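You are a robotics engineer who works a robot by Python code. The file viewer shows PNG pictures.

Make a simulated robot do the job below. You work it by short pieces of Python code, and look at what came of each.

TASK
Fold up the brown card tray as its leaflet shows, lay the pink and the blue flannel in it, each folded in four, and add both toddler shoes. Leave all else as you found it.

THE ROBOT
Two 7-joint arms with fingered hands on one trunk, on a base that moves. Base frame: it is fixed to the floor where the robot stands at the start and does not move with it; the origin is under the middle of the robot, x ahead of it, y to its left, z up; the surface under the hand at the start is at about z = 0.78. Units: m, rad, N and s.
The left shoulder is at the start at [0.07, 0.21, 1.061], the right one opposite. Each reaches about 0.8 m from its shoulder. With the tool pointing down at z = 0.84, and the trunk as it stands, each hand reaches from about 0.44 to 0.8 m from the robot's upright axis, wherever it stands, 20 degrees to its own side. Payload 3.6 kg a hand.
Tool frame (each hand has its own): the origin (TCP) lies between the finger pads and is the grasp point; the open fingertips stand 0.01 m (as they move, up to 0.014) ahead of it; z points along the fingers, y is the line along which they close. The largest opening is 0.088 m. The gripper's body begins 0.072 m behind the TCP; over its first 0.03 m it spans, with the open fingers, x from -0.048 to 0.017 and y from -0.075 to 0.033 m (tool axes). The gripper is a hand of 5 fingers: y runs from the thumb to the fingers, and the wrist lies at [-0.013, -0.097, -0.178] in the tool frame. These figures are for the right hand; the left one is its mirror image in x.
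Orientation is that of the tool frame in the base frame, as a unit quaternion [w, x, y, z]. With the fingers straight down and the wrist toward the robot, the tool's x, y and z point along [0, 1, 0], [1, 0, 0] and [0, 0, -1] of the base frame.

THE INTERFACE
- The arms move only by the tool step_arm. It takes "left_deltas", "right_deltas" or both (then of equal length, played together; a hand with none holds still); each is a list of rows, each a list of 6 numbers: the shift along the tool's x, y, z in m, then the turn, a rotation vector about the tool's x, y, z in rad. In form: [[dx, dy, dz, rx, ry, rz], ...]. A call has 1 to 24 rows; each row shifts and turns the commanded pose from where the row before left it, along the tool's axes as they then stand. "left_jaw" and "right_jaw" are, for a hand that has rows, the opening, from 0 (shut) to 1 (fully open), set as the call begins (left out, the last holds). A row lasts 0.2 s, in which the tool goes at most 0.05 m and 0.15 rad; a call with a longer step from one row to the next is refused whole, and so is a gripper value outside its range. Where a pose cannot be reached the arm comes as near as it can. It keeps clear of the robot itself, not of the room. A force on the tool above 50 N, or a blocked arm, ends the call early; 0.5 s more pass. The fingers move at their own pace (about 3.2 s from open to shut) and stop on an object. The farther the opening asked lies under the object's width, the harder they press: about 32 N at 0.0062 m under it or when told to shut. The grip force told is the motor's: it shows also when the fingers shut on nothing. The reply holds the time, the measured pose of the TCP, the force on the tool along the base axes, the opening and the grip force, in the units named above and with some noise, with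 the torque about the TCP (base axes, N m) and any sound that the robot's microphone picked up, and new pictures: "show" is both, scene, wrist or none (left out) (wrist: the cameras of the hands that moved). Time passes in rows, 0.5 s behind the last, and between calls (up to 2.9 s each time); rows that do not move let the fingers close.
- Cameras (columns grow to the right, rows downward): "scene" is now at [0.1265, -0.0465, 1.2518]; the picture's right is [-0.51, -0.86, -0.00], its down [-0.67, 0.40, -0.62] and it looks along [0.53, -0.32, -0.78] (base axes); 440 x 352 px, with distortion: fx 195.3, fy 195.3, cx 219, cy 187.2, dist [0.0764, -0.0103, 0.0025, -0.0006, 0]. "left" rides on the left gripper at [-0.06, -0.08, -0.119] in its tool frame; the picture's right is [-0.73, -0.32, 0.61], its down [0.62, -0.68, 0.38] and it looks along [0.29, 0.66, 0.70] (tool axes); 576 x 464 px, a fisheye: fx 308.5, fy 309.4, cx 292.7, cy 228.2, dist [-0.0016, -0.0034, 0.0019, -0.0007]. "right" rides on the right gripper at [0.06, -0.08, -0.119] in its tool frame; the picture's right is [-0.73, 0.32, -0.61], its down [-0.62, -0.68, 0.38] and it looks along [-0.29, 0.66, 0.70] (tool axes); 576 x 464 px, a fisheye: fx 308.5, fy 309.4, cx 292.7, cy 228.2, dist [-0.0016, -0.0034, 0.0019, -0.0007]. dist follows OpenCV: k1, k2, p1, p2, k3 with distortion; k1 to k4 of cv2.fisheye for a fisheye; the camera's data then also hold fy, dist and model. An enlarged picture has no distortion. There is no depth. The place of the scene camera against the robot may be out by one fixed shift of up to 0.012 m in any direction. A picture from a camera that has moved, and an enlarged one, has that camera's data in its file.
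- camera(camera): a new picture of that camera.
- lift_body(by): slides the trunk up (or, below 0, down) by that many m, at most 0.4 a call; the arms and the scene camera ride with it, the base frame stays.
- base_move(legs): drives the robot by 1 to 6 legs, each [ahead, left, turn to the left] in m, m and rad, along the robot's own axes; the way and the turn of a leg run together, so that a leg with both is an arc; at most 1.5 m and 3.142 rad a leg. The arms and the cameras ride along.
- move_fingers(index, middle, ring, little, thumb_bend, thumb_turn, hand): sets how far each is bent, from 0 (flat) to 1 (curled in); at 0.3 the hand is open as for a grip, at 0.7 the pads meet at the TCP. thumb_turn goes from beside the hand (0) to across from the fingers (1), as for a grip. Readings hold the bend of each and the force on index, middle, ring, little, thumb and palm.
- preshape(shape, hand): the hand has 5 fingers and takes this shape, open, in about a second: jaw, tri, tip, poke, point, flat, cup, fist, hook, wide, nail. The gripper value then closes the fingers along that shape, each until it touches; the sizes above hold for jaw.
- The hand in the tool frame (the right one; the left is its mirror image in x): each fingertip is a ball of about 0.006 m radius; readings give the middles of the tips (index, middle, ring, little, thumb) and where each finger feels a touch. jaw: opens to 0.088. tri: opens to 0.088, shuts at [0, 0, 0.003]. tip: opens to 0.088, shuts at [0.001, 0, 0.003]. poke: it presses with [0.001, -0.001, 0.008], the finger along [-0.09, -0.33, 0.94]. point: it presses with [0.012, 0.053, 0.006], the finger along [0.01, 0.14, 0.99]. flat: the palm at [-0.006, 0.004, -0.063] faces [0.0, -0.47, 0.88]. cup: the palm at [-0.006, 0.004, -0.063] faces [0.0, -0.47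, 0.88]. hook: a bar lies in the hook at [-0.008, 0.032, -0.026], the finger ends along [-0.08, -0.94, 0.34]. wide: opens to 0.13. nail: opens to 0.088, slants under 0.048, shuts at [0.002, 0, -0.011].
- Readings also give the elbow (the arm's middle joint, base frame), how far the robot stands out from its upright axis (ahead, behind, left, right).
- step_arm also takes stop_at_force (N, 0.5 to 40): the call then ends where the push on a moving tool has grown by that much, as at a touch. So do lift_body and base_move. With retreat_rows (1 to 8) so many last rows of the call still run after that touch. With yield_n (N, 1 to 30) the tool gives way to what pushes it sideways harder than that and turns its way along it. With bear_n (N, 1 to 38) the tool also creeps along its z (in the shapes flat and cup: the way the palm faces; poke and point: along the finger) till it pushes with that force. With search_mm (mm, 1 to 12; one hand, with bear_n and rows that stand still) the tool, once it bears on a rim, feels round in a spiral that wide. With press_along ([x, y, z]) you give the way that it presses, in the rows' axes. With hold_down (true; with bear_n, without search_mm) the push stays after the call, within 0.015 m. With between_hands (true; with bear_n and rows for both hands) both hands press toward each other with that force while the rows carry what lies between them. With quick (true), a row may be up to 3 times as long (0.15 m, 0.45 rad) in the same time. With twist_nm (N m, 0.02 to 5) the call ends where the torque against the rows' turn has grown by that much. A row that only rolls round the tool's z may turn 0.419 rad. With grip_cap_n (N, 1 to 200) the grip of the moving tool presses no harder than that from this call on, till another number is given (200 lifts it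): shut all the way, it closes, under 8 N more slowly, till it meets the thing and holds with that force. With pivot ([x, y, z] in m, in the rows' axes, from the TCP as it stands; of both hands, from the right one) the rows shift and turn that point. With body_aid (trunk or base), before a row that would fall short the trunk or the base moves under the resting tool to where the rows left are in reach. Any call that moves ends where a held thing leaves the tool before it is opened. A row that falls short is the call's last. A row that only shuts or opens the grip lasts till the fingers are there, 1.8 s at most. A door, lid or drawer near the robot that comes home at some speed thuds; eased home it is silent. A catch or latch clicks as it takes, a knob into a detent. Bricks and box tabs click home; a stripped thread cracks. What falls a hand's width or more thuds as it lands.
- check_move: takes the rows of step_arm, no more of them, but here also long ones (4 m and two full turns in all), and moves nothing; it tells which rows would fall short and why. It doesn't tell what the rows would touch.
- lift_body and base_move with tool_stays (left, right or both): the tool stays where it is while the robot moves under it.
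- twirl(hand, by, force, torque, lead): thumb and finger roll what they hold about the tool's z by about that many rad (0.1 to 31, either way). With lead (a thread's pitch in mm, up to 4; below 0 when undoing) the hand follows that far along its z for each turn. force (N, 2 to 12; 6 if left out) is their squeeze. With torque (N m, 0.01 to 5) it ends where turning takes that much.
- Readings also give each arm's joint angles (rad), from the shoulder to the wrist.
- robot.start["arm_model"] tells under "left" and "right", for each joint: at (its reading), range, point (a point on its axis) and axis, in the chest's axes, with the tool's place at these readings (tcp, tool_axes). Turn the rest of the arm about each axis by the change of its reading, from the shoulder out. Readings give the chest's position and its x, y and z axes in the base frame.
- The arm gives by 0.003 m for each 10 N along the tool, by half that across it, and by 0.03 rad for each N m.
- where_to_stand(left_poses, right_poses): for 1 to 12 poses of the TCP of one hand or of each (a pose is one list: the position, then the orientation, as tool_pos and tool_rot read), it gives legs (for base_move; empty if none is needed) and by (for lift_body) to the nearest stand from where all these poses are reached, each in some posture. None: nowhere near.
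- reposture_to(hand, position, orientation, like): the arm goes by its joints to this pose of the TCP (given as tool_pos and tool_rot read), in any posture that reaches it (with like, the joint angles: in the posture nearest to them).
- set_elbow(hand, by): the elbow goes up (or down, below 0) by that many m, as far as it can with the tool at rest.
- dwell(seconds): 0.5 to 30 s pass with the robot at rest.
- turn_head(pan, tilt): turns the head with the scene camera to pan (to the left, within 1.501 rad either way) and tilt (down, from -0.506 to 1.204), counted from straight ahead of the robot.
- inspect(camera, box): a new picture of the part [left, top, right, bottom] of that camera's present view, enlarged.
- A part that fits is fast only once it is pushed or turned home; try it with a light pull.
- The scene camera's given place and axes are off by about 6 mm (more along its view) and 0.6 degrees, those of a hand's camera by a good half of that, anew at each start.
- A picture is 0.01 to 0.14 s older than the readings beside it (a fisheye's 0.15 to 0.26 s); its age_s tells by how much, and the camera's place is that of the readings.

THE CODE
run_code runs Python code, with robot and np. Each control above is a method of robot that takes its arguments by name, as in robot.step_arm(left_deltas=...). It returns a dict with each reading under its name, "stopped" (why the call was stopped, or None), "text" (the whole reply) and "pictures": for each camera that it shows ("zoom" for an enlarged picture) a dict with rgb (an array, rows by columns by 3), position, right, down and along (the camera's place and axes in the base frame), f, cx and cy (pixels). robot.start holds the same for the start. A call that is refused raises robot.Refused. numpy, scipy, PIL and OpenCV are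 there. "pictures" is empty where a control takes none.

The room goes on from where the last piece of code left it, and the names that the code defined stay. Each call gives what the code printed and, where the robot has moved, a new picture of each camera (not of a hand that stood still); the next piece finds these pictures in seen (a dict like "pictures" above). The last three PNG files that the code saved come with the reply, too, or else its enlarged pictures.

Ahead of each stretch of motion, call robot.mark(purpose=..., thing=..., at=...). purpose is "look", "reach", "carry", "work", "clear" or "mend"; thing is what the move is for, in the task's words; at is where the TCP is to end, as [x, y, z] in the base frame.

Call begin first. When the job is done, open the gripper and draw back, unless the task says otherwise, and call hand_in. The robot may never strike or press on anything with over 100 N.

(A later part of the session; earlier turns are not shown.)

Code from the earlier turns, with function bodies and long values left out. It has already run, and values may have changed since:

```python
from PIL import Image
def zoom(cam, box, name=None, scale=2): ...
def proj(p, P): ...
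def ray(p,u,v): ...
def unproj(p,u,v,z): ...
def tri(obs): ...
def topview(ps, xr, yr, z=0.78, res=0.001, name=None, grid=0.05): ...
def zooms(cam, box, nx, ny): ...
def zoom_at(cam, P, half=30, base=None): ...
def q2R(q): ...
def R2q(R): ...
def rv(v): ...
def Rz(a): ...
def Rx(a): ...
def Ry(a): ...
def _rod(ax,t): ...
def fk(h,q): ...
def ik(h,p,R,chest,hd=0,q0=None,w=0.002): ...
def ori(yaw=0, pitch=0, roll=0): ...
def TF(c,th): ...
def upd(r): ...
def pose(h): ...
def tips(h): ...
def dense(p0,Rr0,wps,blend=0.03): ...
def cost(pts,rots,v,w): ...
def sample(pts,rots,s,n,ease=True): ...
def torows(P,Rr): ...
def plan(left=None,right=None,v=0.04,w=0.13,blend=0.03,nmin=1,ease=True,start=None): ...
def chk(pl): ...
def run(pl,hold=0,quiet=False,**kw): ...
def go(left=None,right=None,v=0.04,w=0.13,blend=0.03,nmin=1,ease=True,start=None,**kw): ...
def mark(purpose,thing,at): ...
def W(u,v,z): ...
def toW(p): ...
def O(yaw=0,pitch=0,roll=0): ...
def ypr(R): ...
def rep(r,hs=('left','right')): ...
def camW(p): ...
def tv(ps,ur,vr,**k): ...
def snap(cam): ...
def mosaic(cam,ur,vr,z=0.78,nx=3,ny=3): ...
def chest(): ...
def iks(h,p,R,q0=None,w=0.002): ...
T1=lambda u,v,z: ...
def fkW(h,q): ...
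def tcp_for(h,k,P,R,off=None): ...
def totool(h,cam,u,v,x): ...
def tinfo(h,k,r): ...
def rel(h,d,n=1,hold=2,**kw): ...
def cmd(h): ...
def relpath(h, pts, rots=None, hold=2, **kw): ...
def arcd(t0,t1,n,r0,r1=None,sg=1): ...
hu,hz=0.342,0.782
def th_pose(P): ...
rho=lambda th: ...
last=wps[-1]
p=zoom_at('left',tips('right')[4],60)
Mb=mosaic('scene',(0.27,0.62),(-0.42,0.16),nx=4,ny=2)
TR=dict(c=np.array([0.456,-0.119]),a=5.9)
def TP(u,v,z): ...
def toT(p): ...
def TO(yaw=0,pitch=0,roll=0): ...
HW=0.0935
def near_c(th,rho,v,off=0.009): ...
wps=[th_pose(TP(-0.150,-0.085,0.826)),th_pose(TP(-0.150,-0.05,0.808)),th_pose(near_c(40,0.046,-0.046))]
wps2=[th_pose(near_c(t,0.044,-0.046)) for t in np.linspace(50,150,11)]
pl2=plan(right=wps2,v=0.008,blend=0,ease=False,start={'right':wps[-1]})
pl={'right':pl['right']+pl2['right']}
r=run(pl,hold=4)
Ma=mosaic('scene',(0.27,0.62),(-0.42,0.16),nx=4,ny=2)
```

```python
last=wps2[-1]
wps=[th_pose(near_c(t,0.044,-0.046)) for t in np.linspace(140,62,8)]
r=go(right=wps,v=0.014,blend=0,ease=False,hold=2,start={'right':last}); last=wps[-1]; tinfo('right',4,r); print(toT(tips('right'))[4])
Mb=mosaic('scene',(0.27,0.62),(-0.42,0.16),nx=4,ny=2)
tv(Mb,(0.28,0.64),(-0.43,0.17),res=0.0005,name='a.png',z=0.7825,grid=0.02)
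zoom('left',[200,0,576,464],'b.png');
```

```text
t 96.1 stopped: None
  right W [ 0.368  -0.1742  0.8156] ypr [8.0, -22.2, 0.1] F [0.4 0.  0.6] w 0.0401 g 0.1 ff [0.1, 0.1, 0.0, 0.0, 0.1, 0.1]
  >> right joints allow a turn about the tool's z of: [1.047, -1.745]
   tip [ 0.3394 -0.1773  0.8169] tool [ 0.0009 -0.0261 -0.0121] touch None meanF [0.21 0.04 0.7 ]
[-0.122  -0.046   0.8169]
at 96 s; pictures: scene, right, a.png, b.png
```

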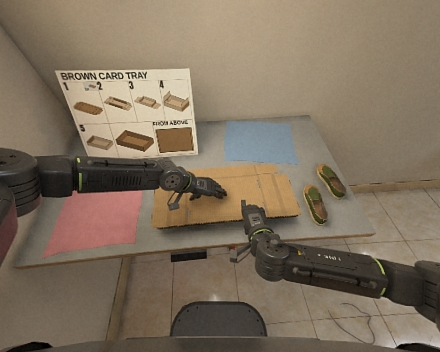

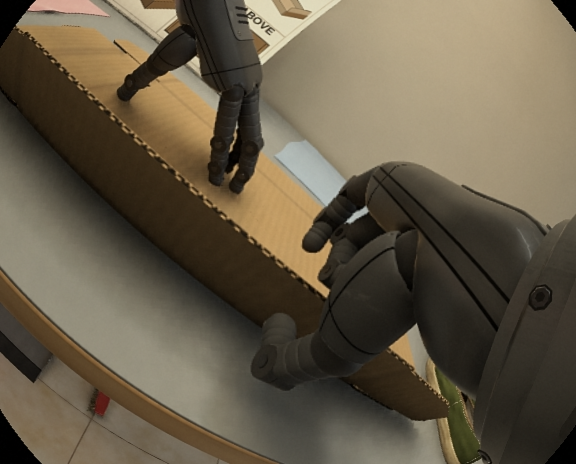

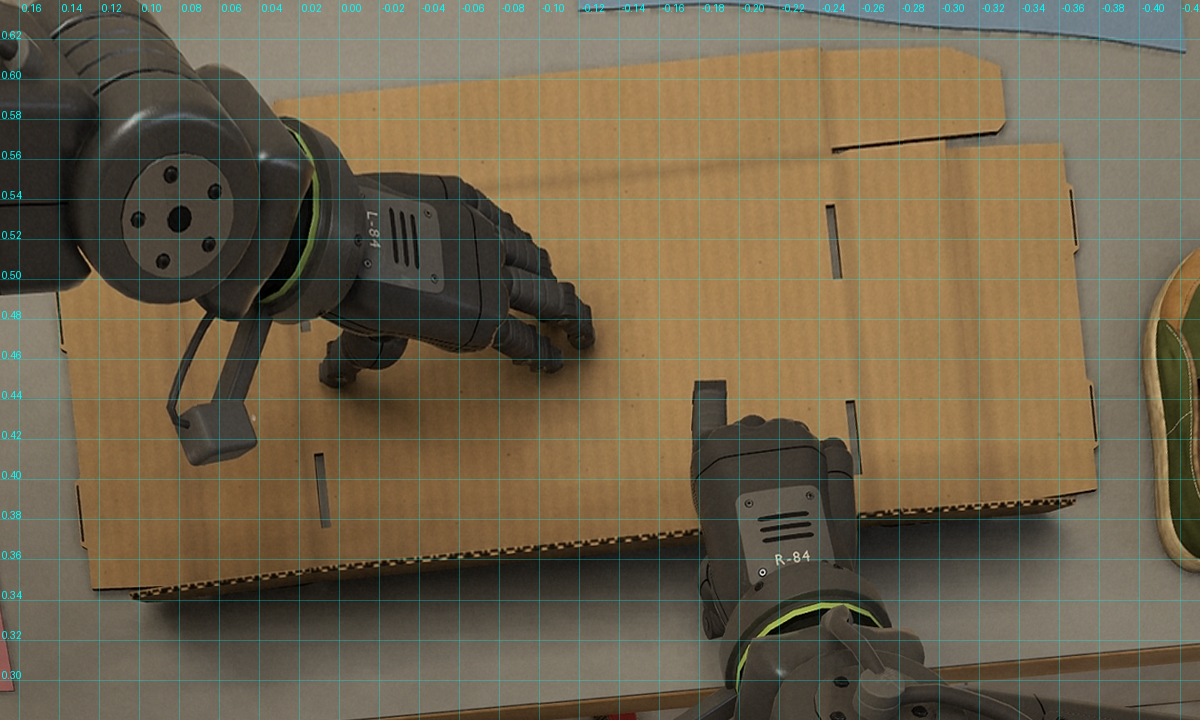

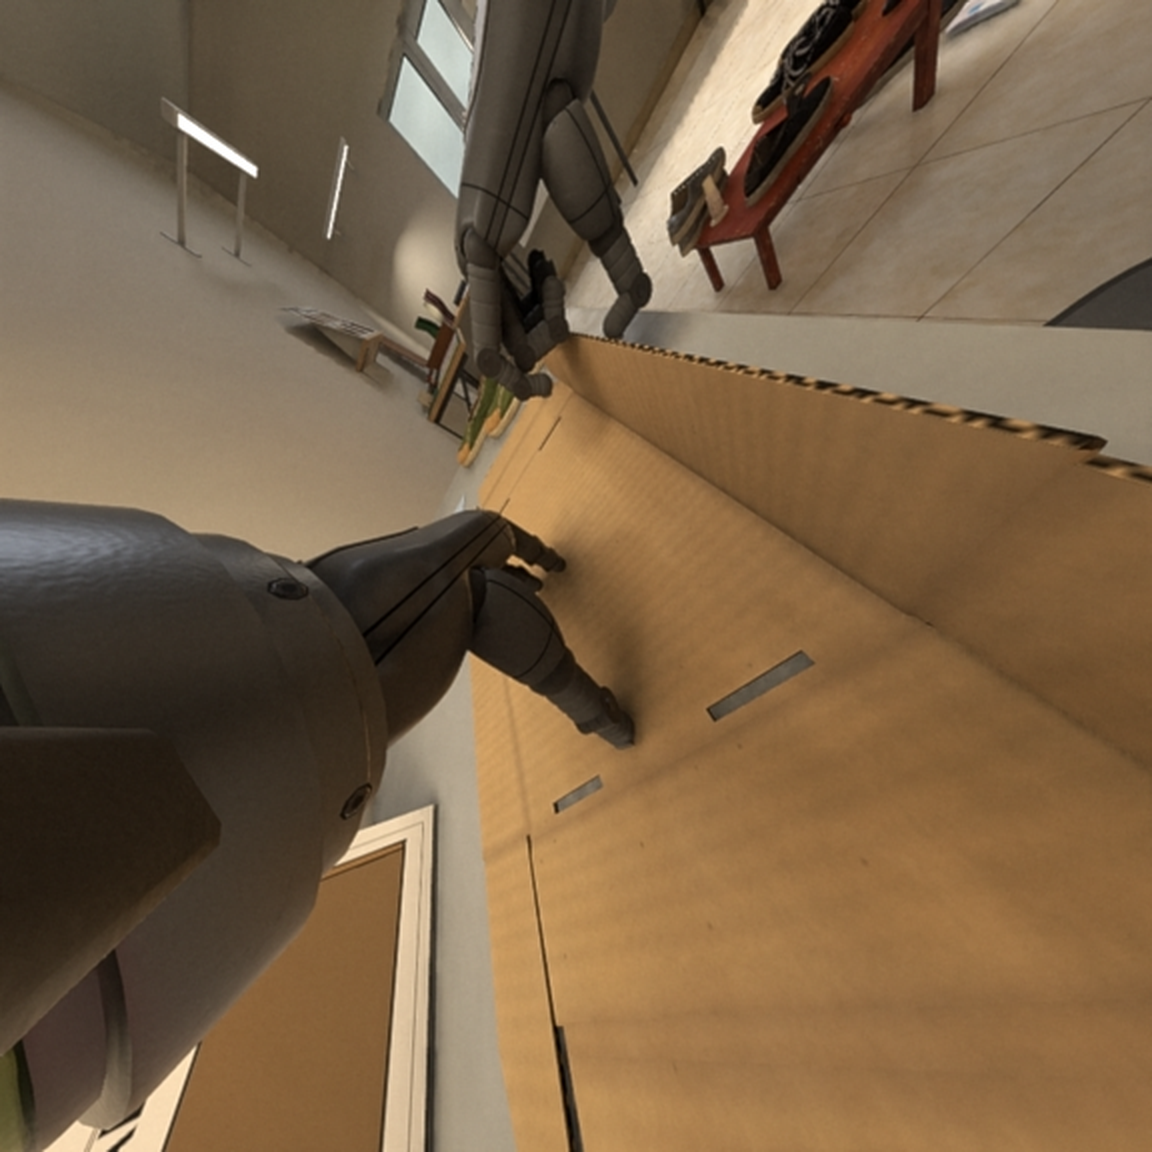

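```python
wps=[th_pose(near_c(t,0.044,-0.046)) for t in np.linspace(70,150,9)]
wps2=[th_pose(near_c(t,0.044,-0.046)) for t in np.linspace(155,177,4)]
pl=plan(right=wps,v=0.014,blend=0,ease=False,start={'right':last}); pl2=plan(right=wps2,v=0.005,blend=0,ease=False,start={'right':wps[-1]})
r=run({'right':pl['right']+pl2['right']},hold=4); last=wps2[-1]; tinfo('right',4,r); print(toT(tips('right'))[4],r['left_ft_force'])
Ma=mosaic('scene',(0.27,0.62),(-0.42,0.16),nx=4,ny=2)
tv(Ma,(0.28,0.64),(-0.43,0.17),res=0.0005,name='a.png',z=0.7825,grid=0.02)
zoom('left',[200,0,576,464],'b.png');
```

```text
t 99.5 stopped: None
  right W [ 0.432  -0.1661  0.8072] ypr [8.2, -21.6, -0.0] F [-16.6  -4.3  34.8] w 0.0383 g 0.1 ff [0.0, 0.0, 0.1, 0.0, 38.2, 0.0]
  >> right joints allow a turn about the tool's z of: [1.047, -1.745]
   tip [ 0.4044 -0.1705  0.8094] tool [-0.0004 -0.0252 -0.0123] touch (array([ 0.4122, -0.1728,  0.8057]), array([ 7.8, -2.3, -3.7])) meanF [-20.18  -4.32  31.36]
[-0.0566 -0.0459  0.8094] [5.3, -0.7, 29.1]
at 100 s; pictures: scene, right, a.png, b.png
```

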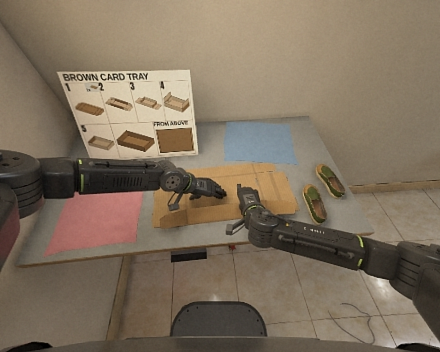

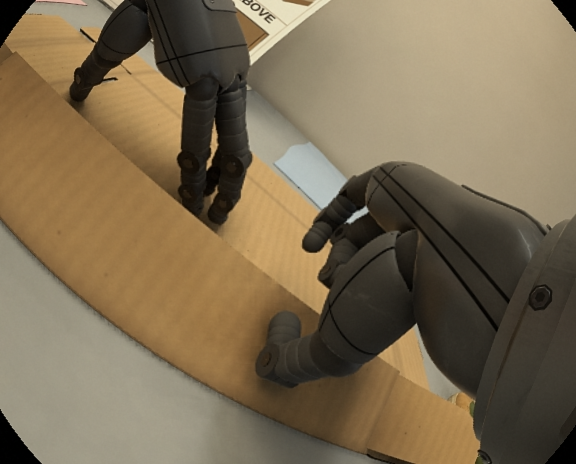

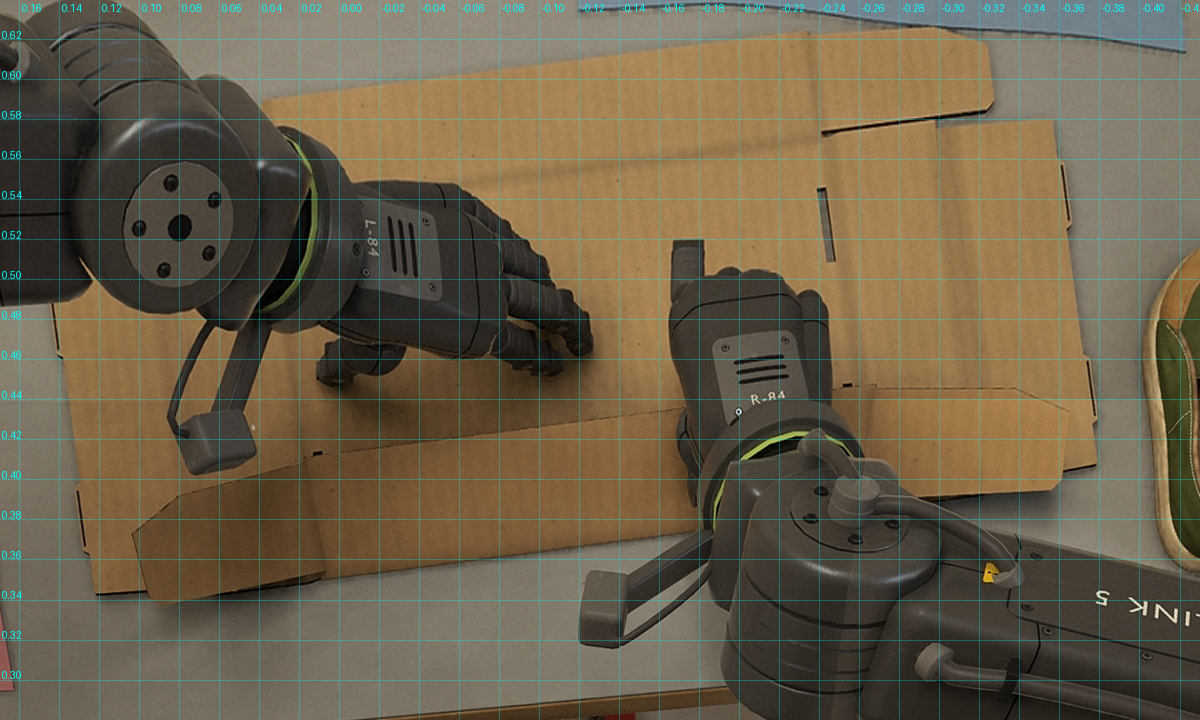

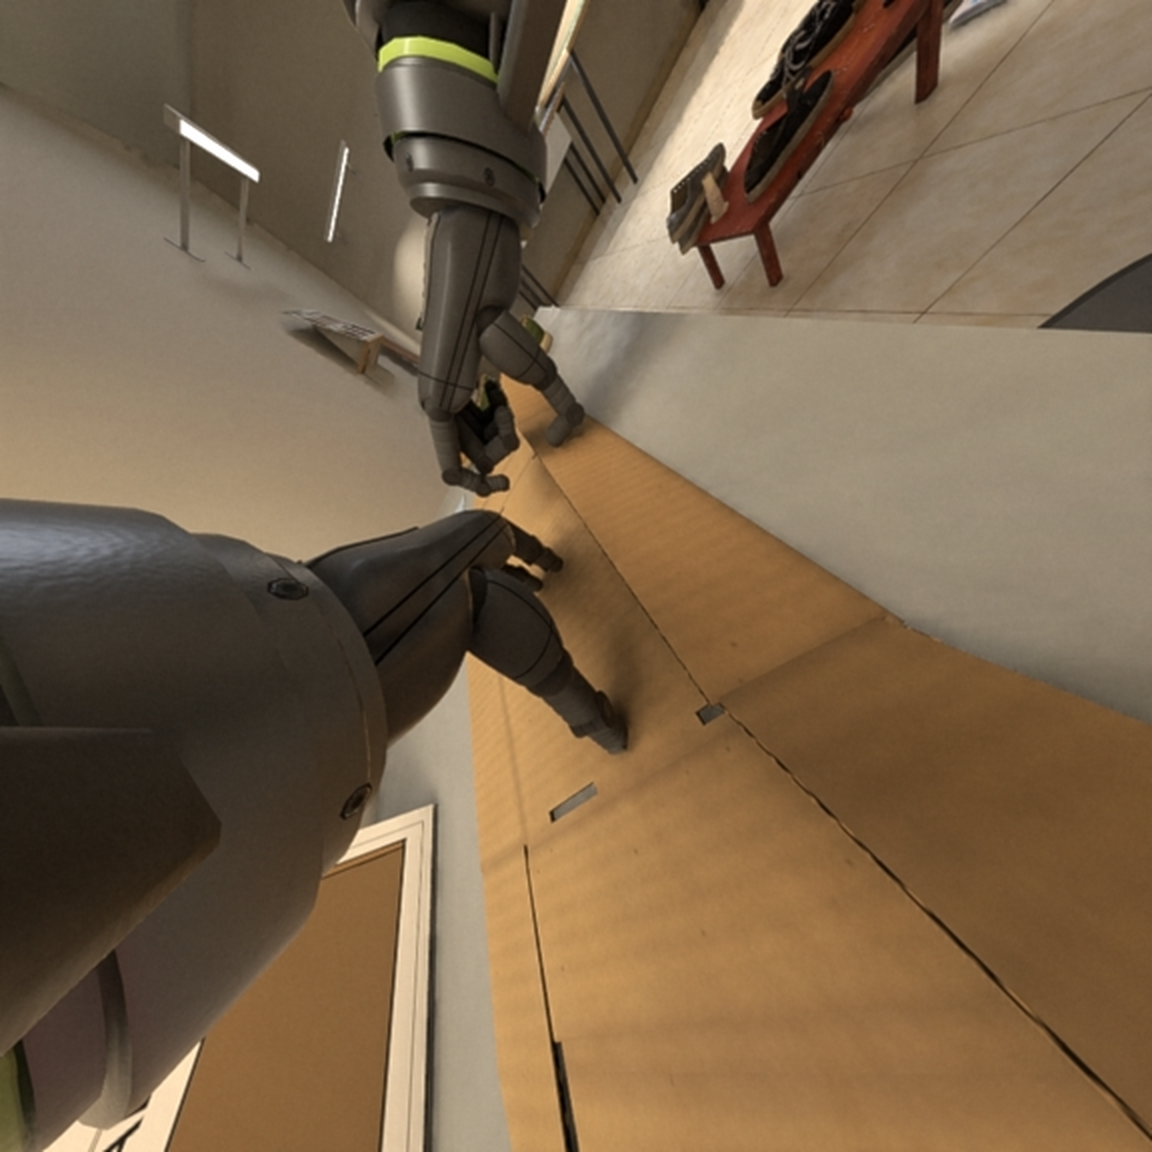

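```python
TR=dict(c=np.array([0.4607,-0.1172]),a=7.7)
wps=[th_pose(near_c(t,0.044,-0.046)) for t in np.linspace(160,62,9)]
r=go(right=wps,v=0.014,blend=0,ease=False,hold=2,start={'right':last}); last=wps[-1]; tinfo('right',4,r); print(toT(tips('right'))[4], r['left_bend'],r['left_fingertips'])
Mb=mosaic('scene',(0.27,0.62),(-0.42,0.16),nx=4,ny=2)
tv(Mb,(0.28,0.66),(-0.43,0.17),res=0.0005,name='a.png',z=0.7825,grid=0.02)
zoom('left',[200,0,576,464],'b.png');
```

```text
t 101.7 stopped: None
  right W [ 0.3745 -0.1765  0.8161] ypr [8.0, -22.2, 0.1] F [ 0.6 -0.2  0.2] w 0.0398 g 0.1 ff [0.1, 0.0, 0.0, 0.1, 0.0, 0.0]
  >> right joints allow a turn about the tool's z of: [1.047, -1.745]
   tip [ 0.3453 -0.18    0.8157] tool [ 0.0006 -0.0274 -0.0108] touch None meanF [ 0.53 -0.29  0.49]
[-0.1228 -0.0468  0.8157] [0.27, 0.18, 0.3, 0.3, 0.14, 0.99] [[0.0005, 0.0522, 0.0013], [0.0091, 0.0676, -0.0012], [0.023, 0.0501, 0.0], [0.0359, 0.048, -0.0163], [0.0046, -0.0552, -0.0009]]
at 102 s; pictures: scene, right, a.png, b.png
```

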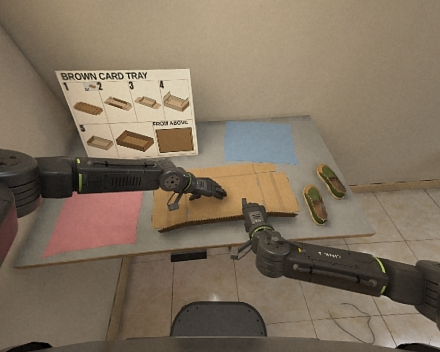

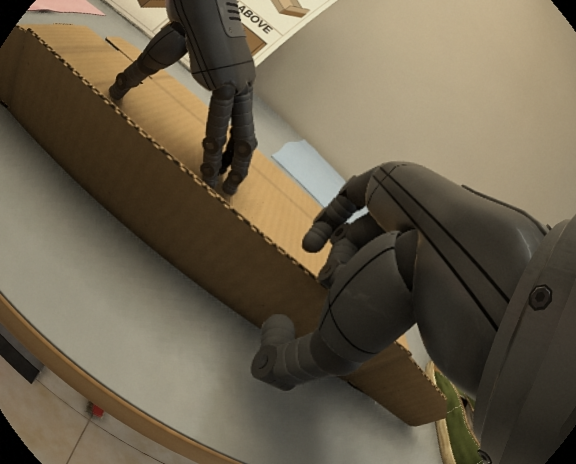

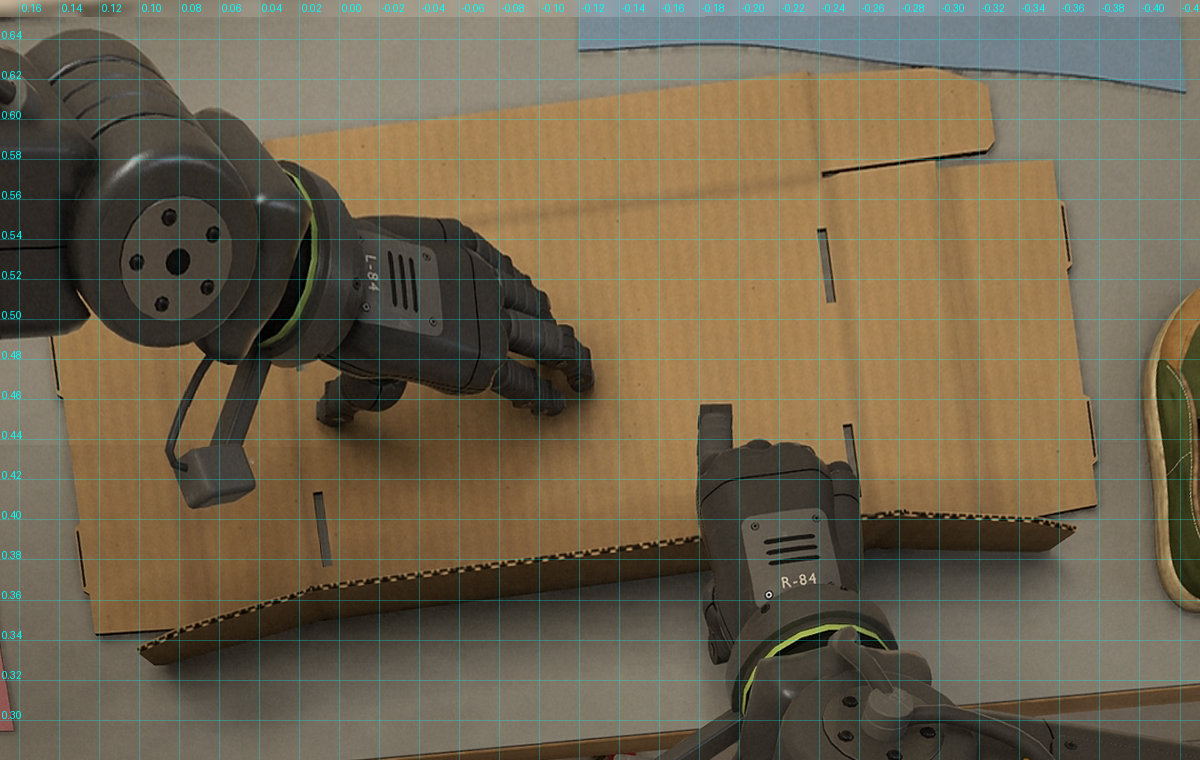

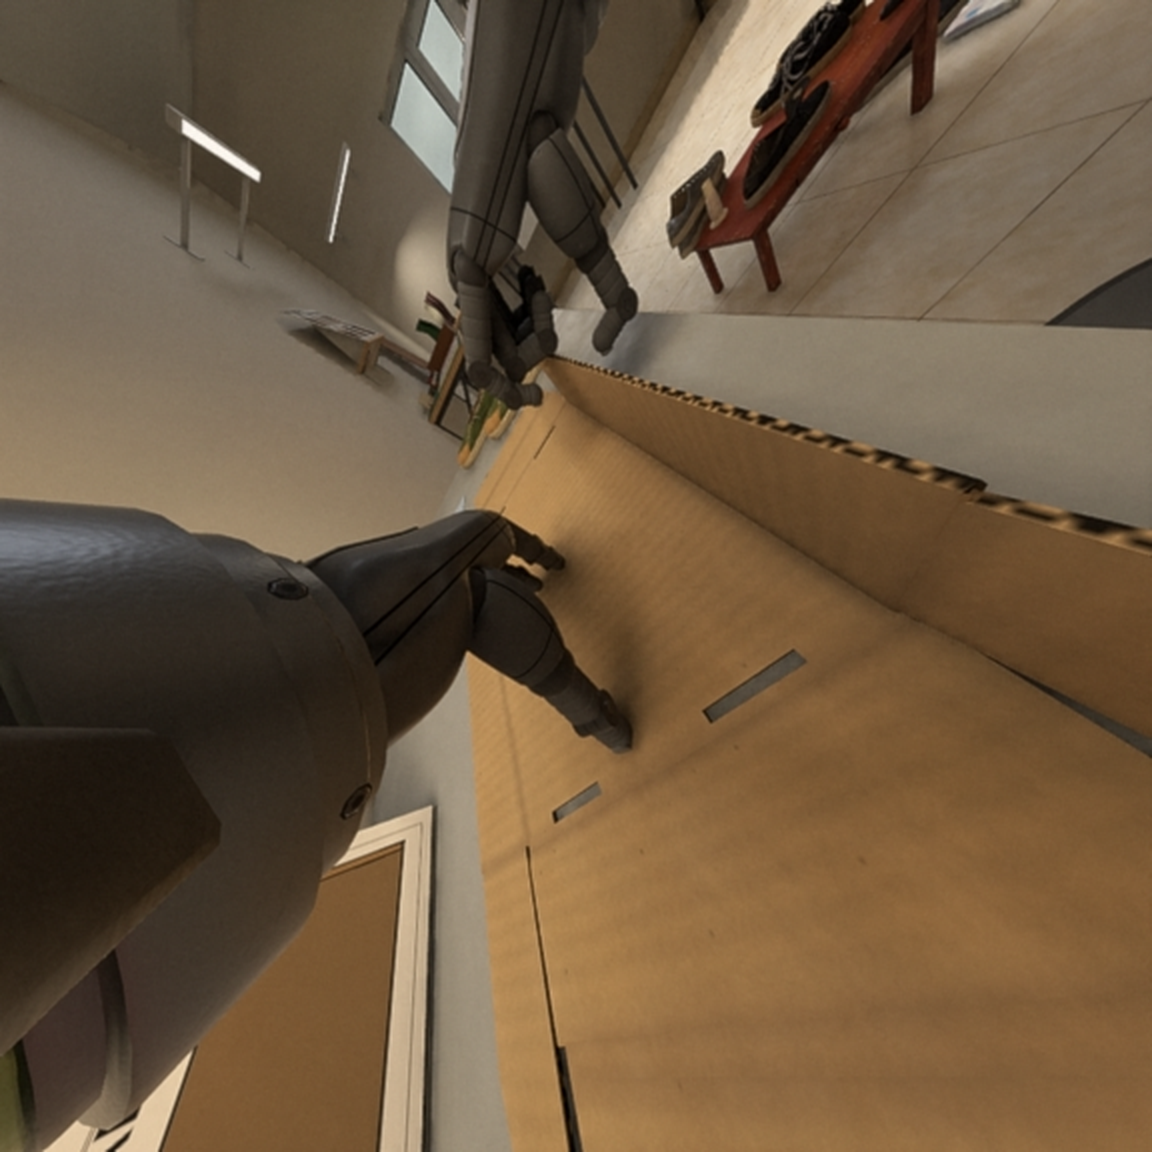

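```python
def wallpt(th,rho,v,side=-1,off=0.0015):
    t=np.radians(th); return TP(side*(HW+rho*np.cos(t)+off*np.sin(t)),v,hz+rho*np.sin(t)-off*np.cos(t))
Rp=TO(0,-8,0); tn=np.array([0.0015,0,-0.0105])
pp=wallpt(82,0.042,-0.046)-Rp@tn
pL,RL=pose('left')
wl=[(pL+[0,0,0.03],RL),(TP(0.07,0.075,0.875),TO(-45,0,5)),(TP(0.125,0.055,0.845),TO(0,0,0))]
pl=plan(left=wl,right=[(pp,Rp)],start={'left':cmd('left')}); chk(pl)
mark('reach','near and far long walls of the tray',wl[-1][0])
r=run(pl,left_jaw=1.0)
r=upd(robot.preshape(shape='hook',hand='left')); print(r['left_fingertips'],r['left_bend']); print(toT(tips('left')),toT(tips('right')))
zoom('scene',[140,110,320,260],'a.png',3);
```

```text
15 rows; every row is in reach
left fingertips at the last pose, as now bent (base frame): [[0.601, -0.194, 0.843], [0.617, -0.187, 0.844], [0.601, -0.171, 0.844], [0.601, -0.158, 0.86], [0.494, -0.176, 0.846]]
right fingertips at the last pose, as now bent (base frame): [[0.337, -0.264, 0.826], [0.304, -0.269, 0.852], [0.299, -0.281, 0.858], [0.296, -0.29, 0.863], [0.286, -0.258, 0.82]]
t 105.2 stopped: None
  left W [ 0.5789 -0.0476  0.8438] ypr [7.0, 0.7, 0.4] F [-0.2  0.   0.4] w 0.0816 g 0.0 ff [0.0, 0.0, 0.1, 0.1, 0.0, 0.1]
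  right W [ 0.3691 -0.1773  0.813 ] ypr [7.6, -7.5, 0.2] F [-0.6  0.2  3.7] w 0.0394 g 0.1 ff [0.1, 3.6, 0.0, 0.1, 0.0, 0.0]
  >> left joints allow a turn about the tool's z of: [1.745, -1.047] | right joints allow a turn about the tool's z of: [0.0, -1.396]
[[-0.0076, 0.0297, -0.0121], [0.0091, 0.0336, -0.0068], [0.0242, 0.0275, -0.0127], [0.0401, 0.0208, -0.0236], [-0.0425, 0.0413, -0.0358]] [0.57, 0.49, 0.55, 0.63, 0.75, 0.16]
[[0.156  0.0449 0.8553]
 [0.16   0.0615 0.8501]
 [0.1542 0.0767 0.8562]
 [0.1479 0.0926 0.8673]
 [0.1674 0.0096 0.8786]] [[-0.0756 -0.0458  0.8266]
 [-0.1074 -0.0538  0.8528]
 [-0.1107 -0.0678  0.8577]
 [-0.1124 -0.077   0.8639]
 [-0.126  -0.0464  0.8209]]
at 107 s; pictures: scene, right, left, a.png
```

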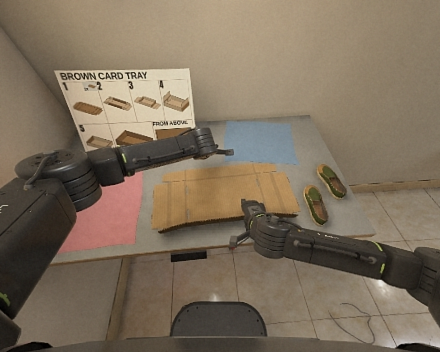

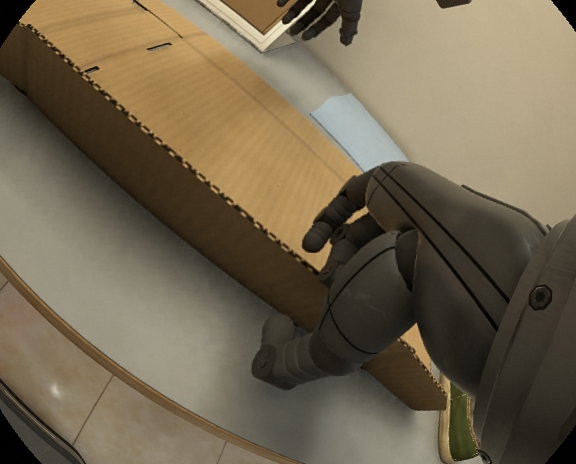

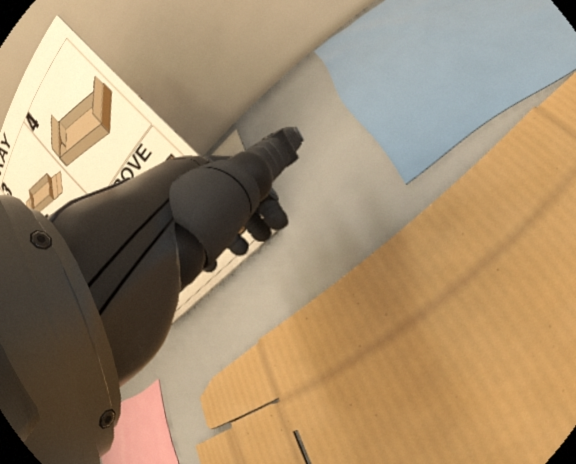

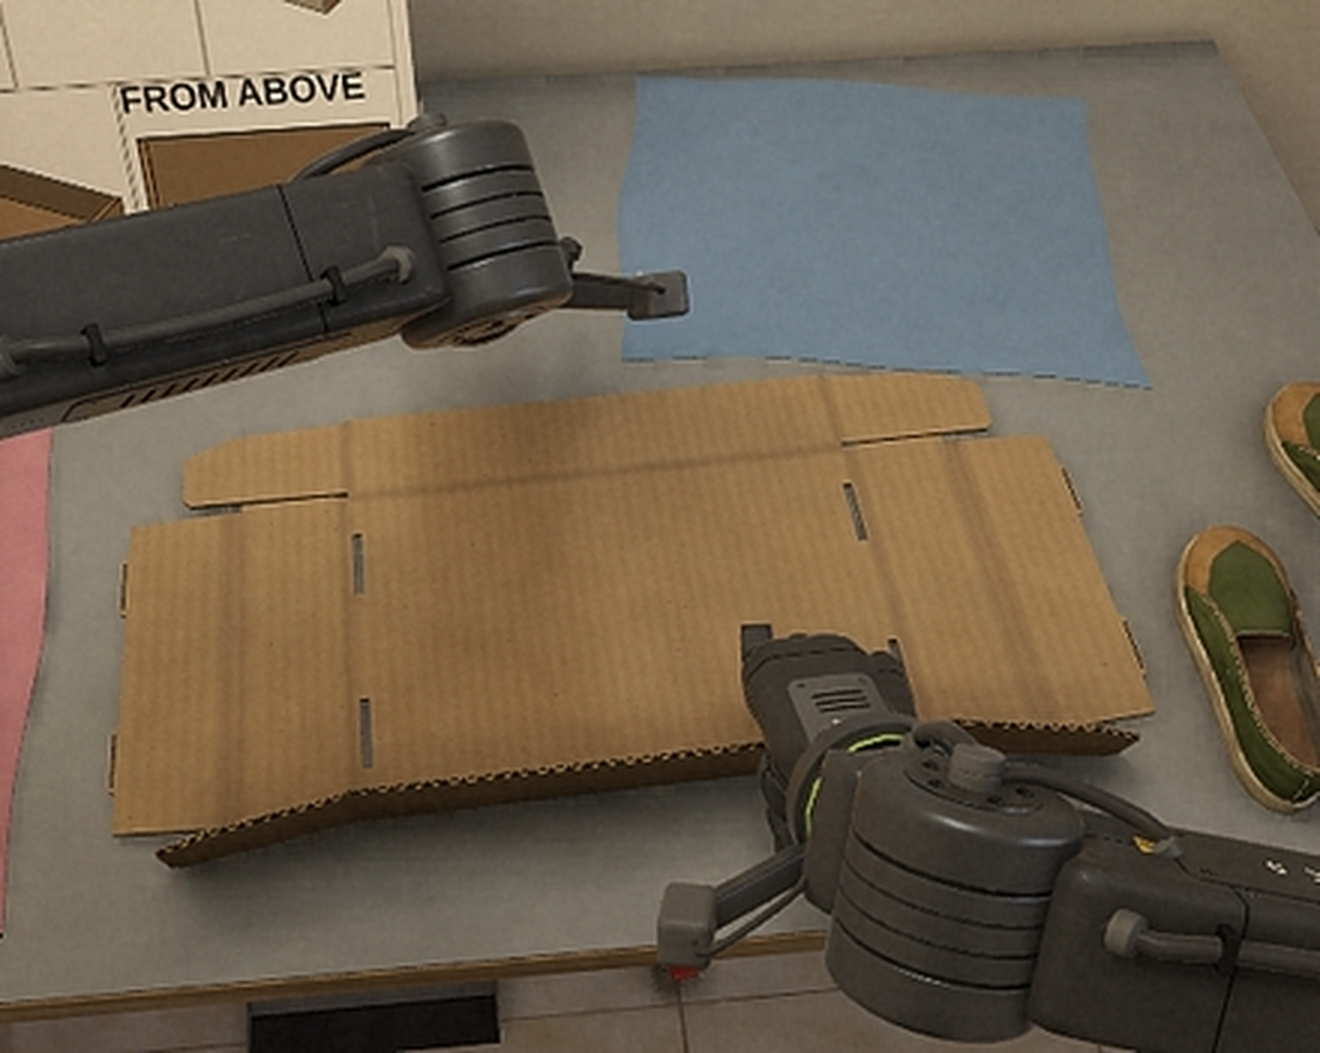

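```python
def about(p,R,c,axis,deg):
    Q=rv(np.array(axis)*np.radians(deg)); return c+Q@(p-c), Q@R
ev=TO()[:,0]  # tray's v axis
pc,Rc=cmd('right'); hp=TP(-HW-0.003,-0.046,0.7795)
pc2=pc+[0,0,-0.001]
wr=[about(pc2,Rc,hp,ev,-a) for a in np.linspace(2,17,6)]
print([toT(w[0]) for w in wr[-1:]], ypr(wr[-1][1]))
Rk=TO(0,0,0)
wl=[(TP(0.136,0.052,0.82),Rk),(TP(0.136,0.052,0.7845),Rk)]
pl=plan(left=wl,right=wr,v=0.012,w=0.05,blend=0.004,start={'right':(pc,Rc)}); chk(pl)
mark('work','brown card tray',wr[-1][0])
r=run(pl,hold=1); print(r.get('right_touch'),toT(tips('left')))
zoom('scene',[140,110,320,260],'a.png',3)
p=zoom_at('right',tips('left')[1],80); Image.fromarray(p['rgb']).resize((900,900)).save('b.png')
```

```text
[array([-0.109 , -0.0471,  0.8093])] [7.6, -24.5, 0.2]
7 rows; every row is in reach
left fingertips at the last pose, as now bent (base frame): [[0.587, -0.2, 0.797], [0.593, -0.185, 0.792], [0.589, -0.169, 0.797], [0.584, -0.152, 0.809], [0.595, -0.236, 0.82]]
right fingertips at the last pose, as now bent (base frame): [[0.323, -0.262, 0.829], [0.284, -0.266, 0.844], [0.278, -0.279, 0.849], [0.273, -0.287, 0.854], [0.276, -0.257, 0.808]]
t 109.8 stopped: None
  left W [ 0.5878 -0.0471  0.7847] ypr [7.9, -0.0, -0.2] F [-0.3  0.1  0.3] w 0.0398 g 0.1 ff [0.1, 0.0, 0.0, 0.0, 0.0, 0.1]
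  right W [ 0.3594 -0.1787  0.8089] ypr [8.1, -24.7, -0.3] F [-0.  -0.3  1.9] w 0.0394 g 0.0 ff [0.0, 1.4, 0.0, 0.0, 0.0, 0.0]
  >> left joints allow a turn about the tool's z of: [0.698, -0.873] | right joints allow a turn about the tool's z of: [1.047, -1.92]
[None, [-0.0078, 0.0085, -0.0201], None, None, None] [[0.1632 0.0461 0.7991]
 [0.166  0.0611 0.794 ]
 [0.1614 0.0756 0.797 ]
 [0.1534 0.0915 0.8112]
 [0.1761 0.0115 0.8192]]
at 110 s; pictures: scene, right, left, a.png, b.png
```

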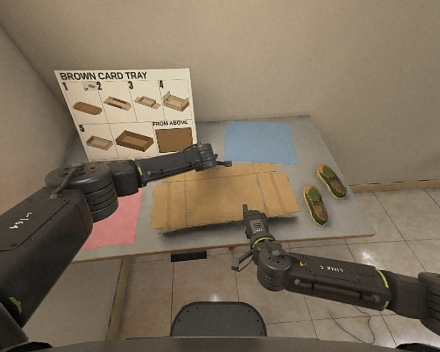

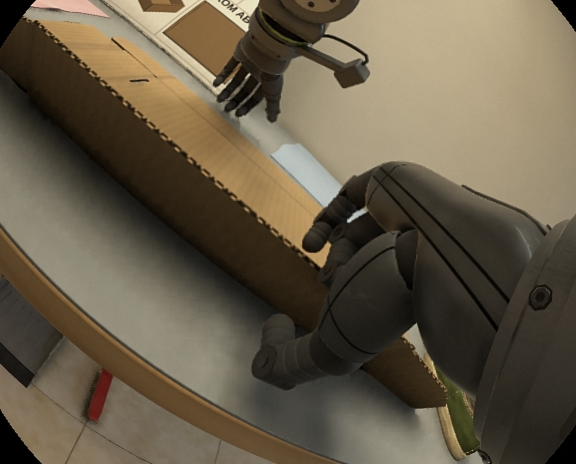

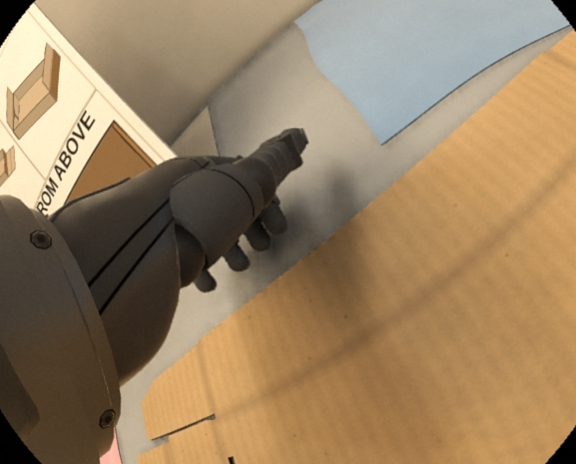

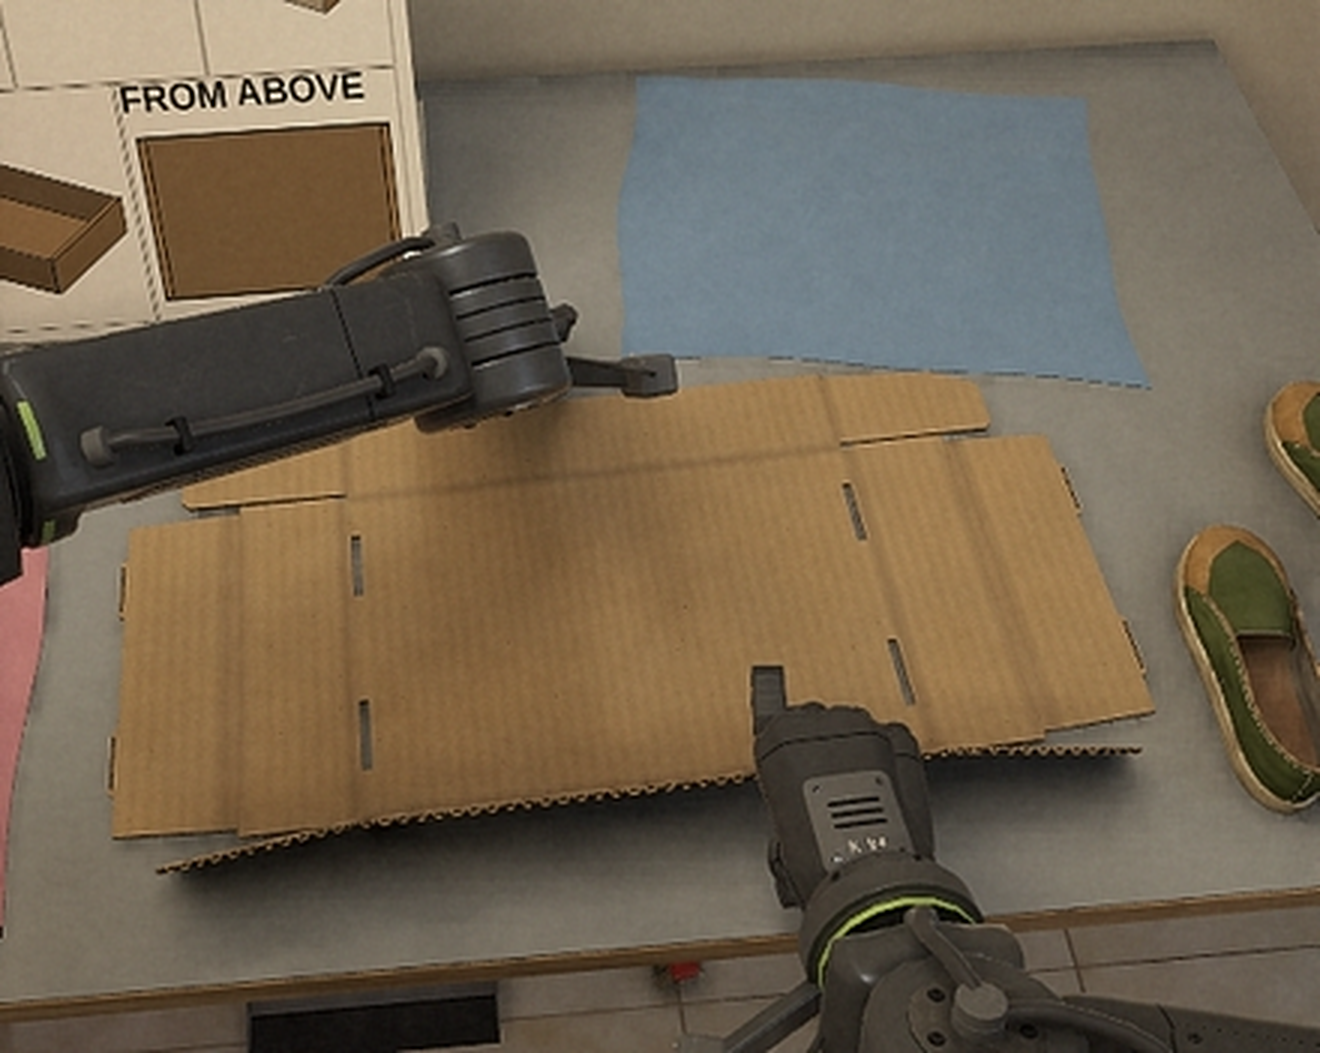

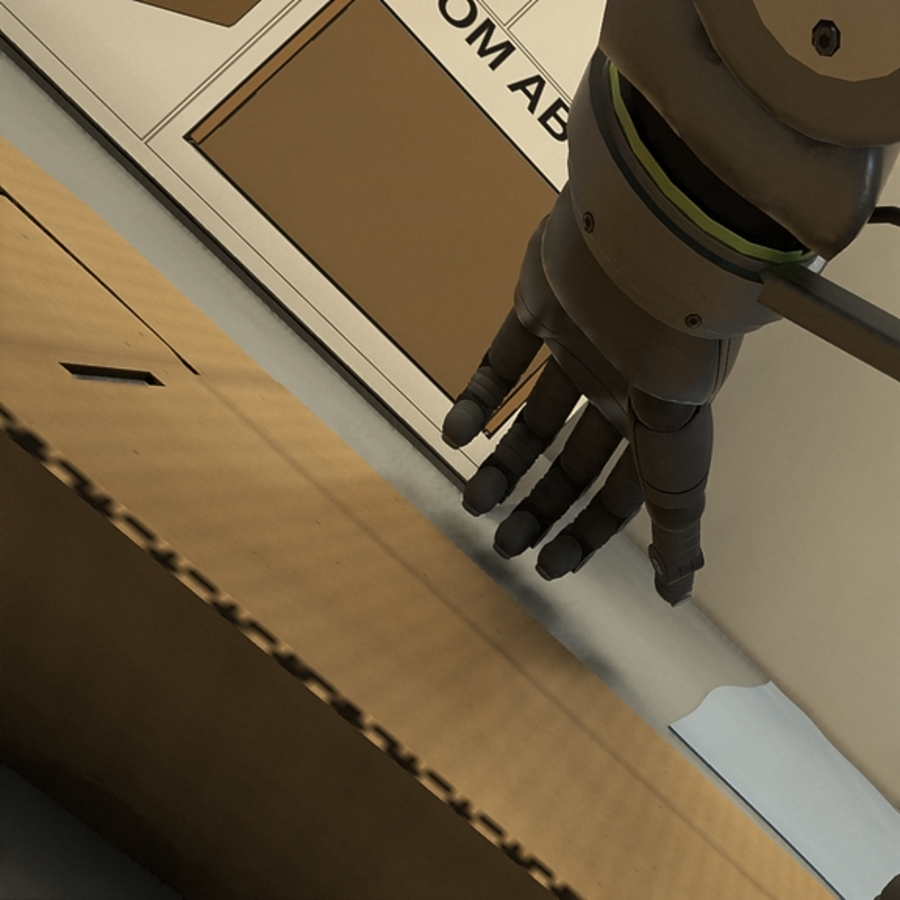

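```python
pc,Rc=wr[-1]
wr=[about(pc+[0,0,-0.001],Rc,hp,ev,-a) for a in np.linspace(3,12,4)]
Rfix=TO(0,-28,0); tm=np.array([-0.0078,0.0085,-0.0201])
wr=[(w[0]+w[1]@tm-Rfix@tm,Rfix) for w in wr]
r=go(right=wr,v=0.004,w=0.05,blend=0,ease=False,hold=2,start={'right':(pc,Rc)}); print(r.get('right_touch'),r['right_mean force'])
zoom('scene',[140,110,320,260],'a.png',3)
p=zoom_at('right',tips('left')[1],80); Image.fromarray(p['rgb']).resize((900,900)).save('b.png')
```

```text
t 111.2 stopped: None
  right W [ 0.3508 -0.1802  0.8046] ypr [8.2, -28.2, -0.4] F [ 0.3 -0.1  2. ] w 0.0394 g 0.2 ff [0.1, 1.6, 0.0, 0.0, 0.1, 0.0]
  >> right joints allow a turn about the tool's z of: [1.222, -1.92]
[None, [-0.0094, 0.0161, -0.0186], None, None, None] [0.32, 0.04, 1.99]
at 111 s; pictures: scene, right, a.png, b.png
```

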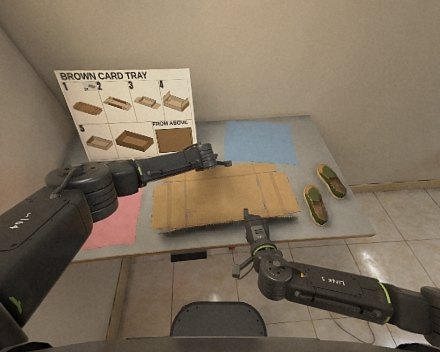

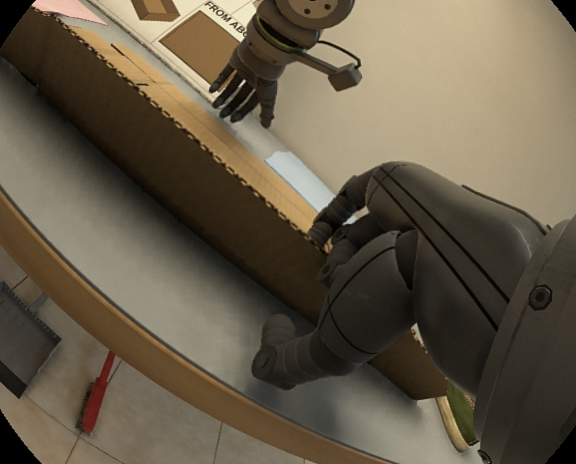

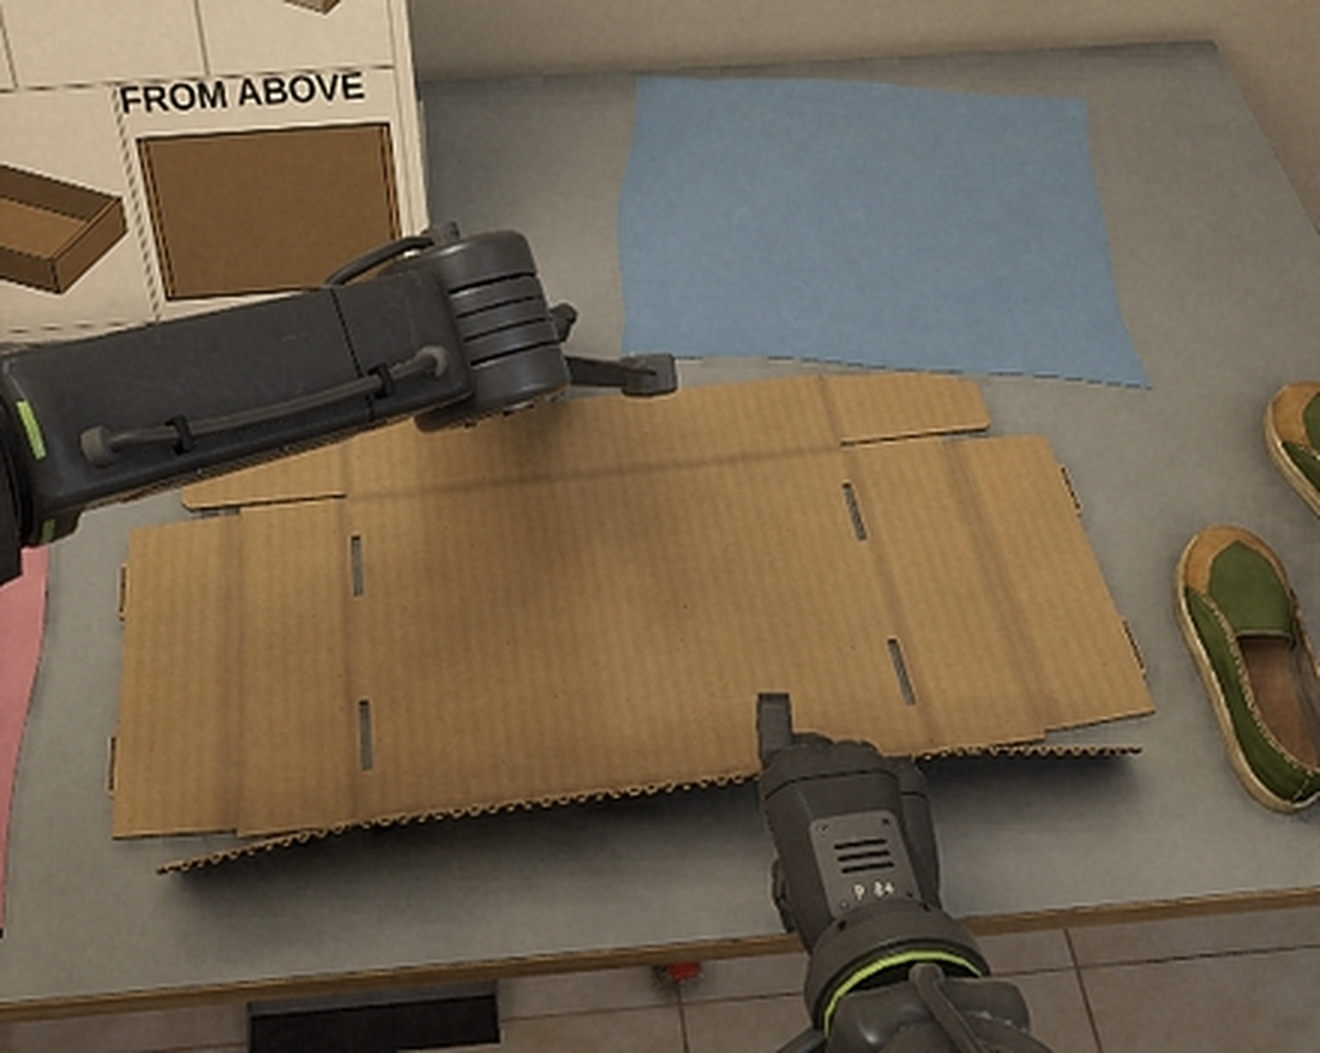

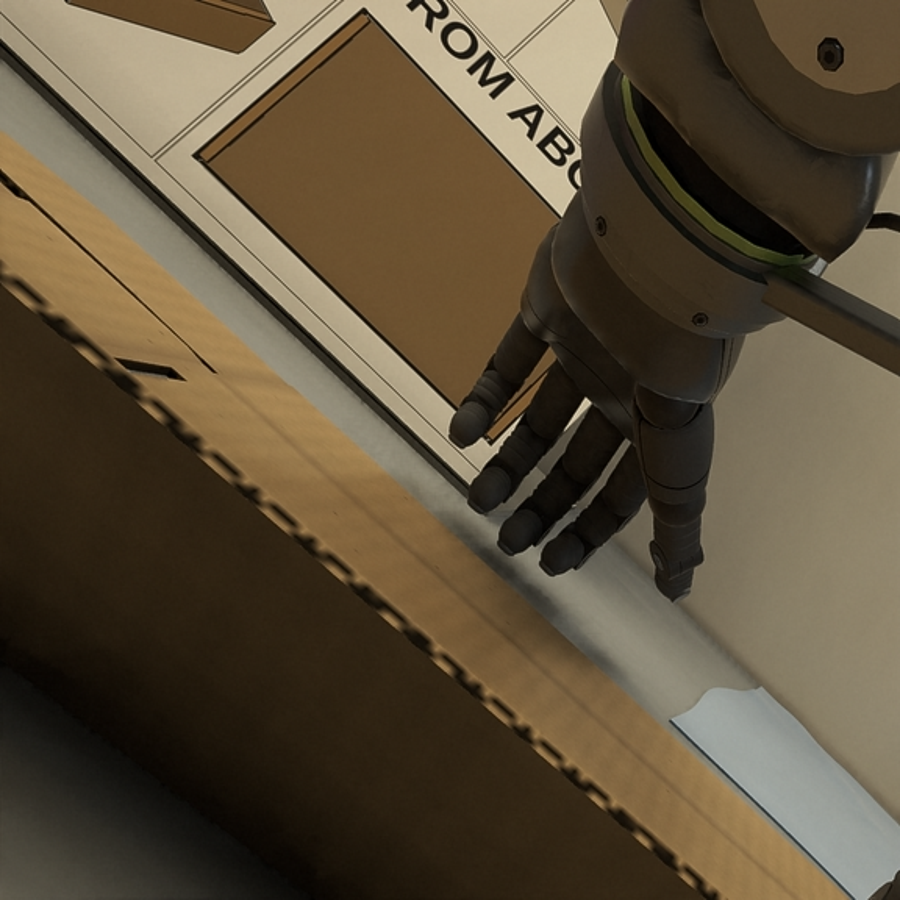

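```python
p,R=pose('right')
mark('mend','brown card tray',p+R@[0,0.015,0])
r=run({'right':[[0,0.004,-0.0003,0,0,0]]*4},hold=5,right_jaw=0.0,grip_cap_n=14); print(r.get('right_touch'),r['right_fingertips'],toT(pose('right')[0]))
p=zoom_at('right',pose('right')[0],70); Image.fromarray(p['rgb']).resize((900,900)).save('b.png')
zoom('scene',[140,110,320,260],'a.png',2);
```

```text
t 114.3 stopped: None
  right W [ 0.3636 -0.1776  0.8125] ypr [8.1, -28.0, -0.3] F [ 0.3 -0.4  0. ] w 0.0001 g 14.6 ff [10.6, 0.0, 0.0, 0.0, 10.7, 0.0]
  >> right joints allow a turn about the tool's z of: [1.222, -1.92]
[[0.0011, 0.0019, -0.0085], None, None, None, [-0.0014, -0.001, -0.0065]] [[0.0023, 0.0055, -0.0115], [-0.0062, -0.0029, -0.0449], [-0.0207, -0.0059, -0.0524], [-0.0296, -0.0047, -0.0576], [0.0025, -0.0055, -0.0116]] [-0.1043 -0.0469  0.8125]
at 114 s; pictures: scene, right, b.png, a.png
```

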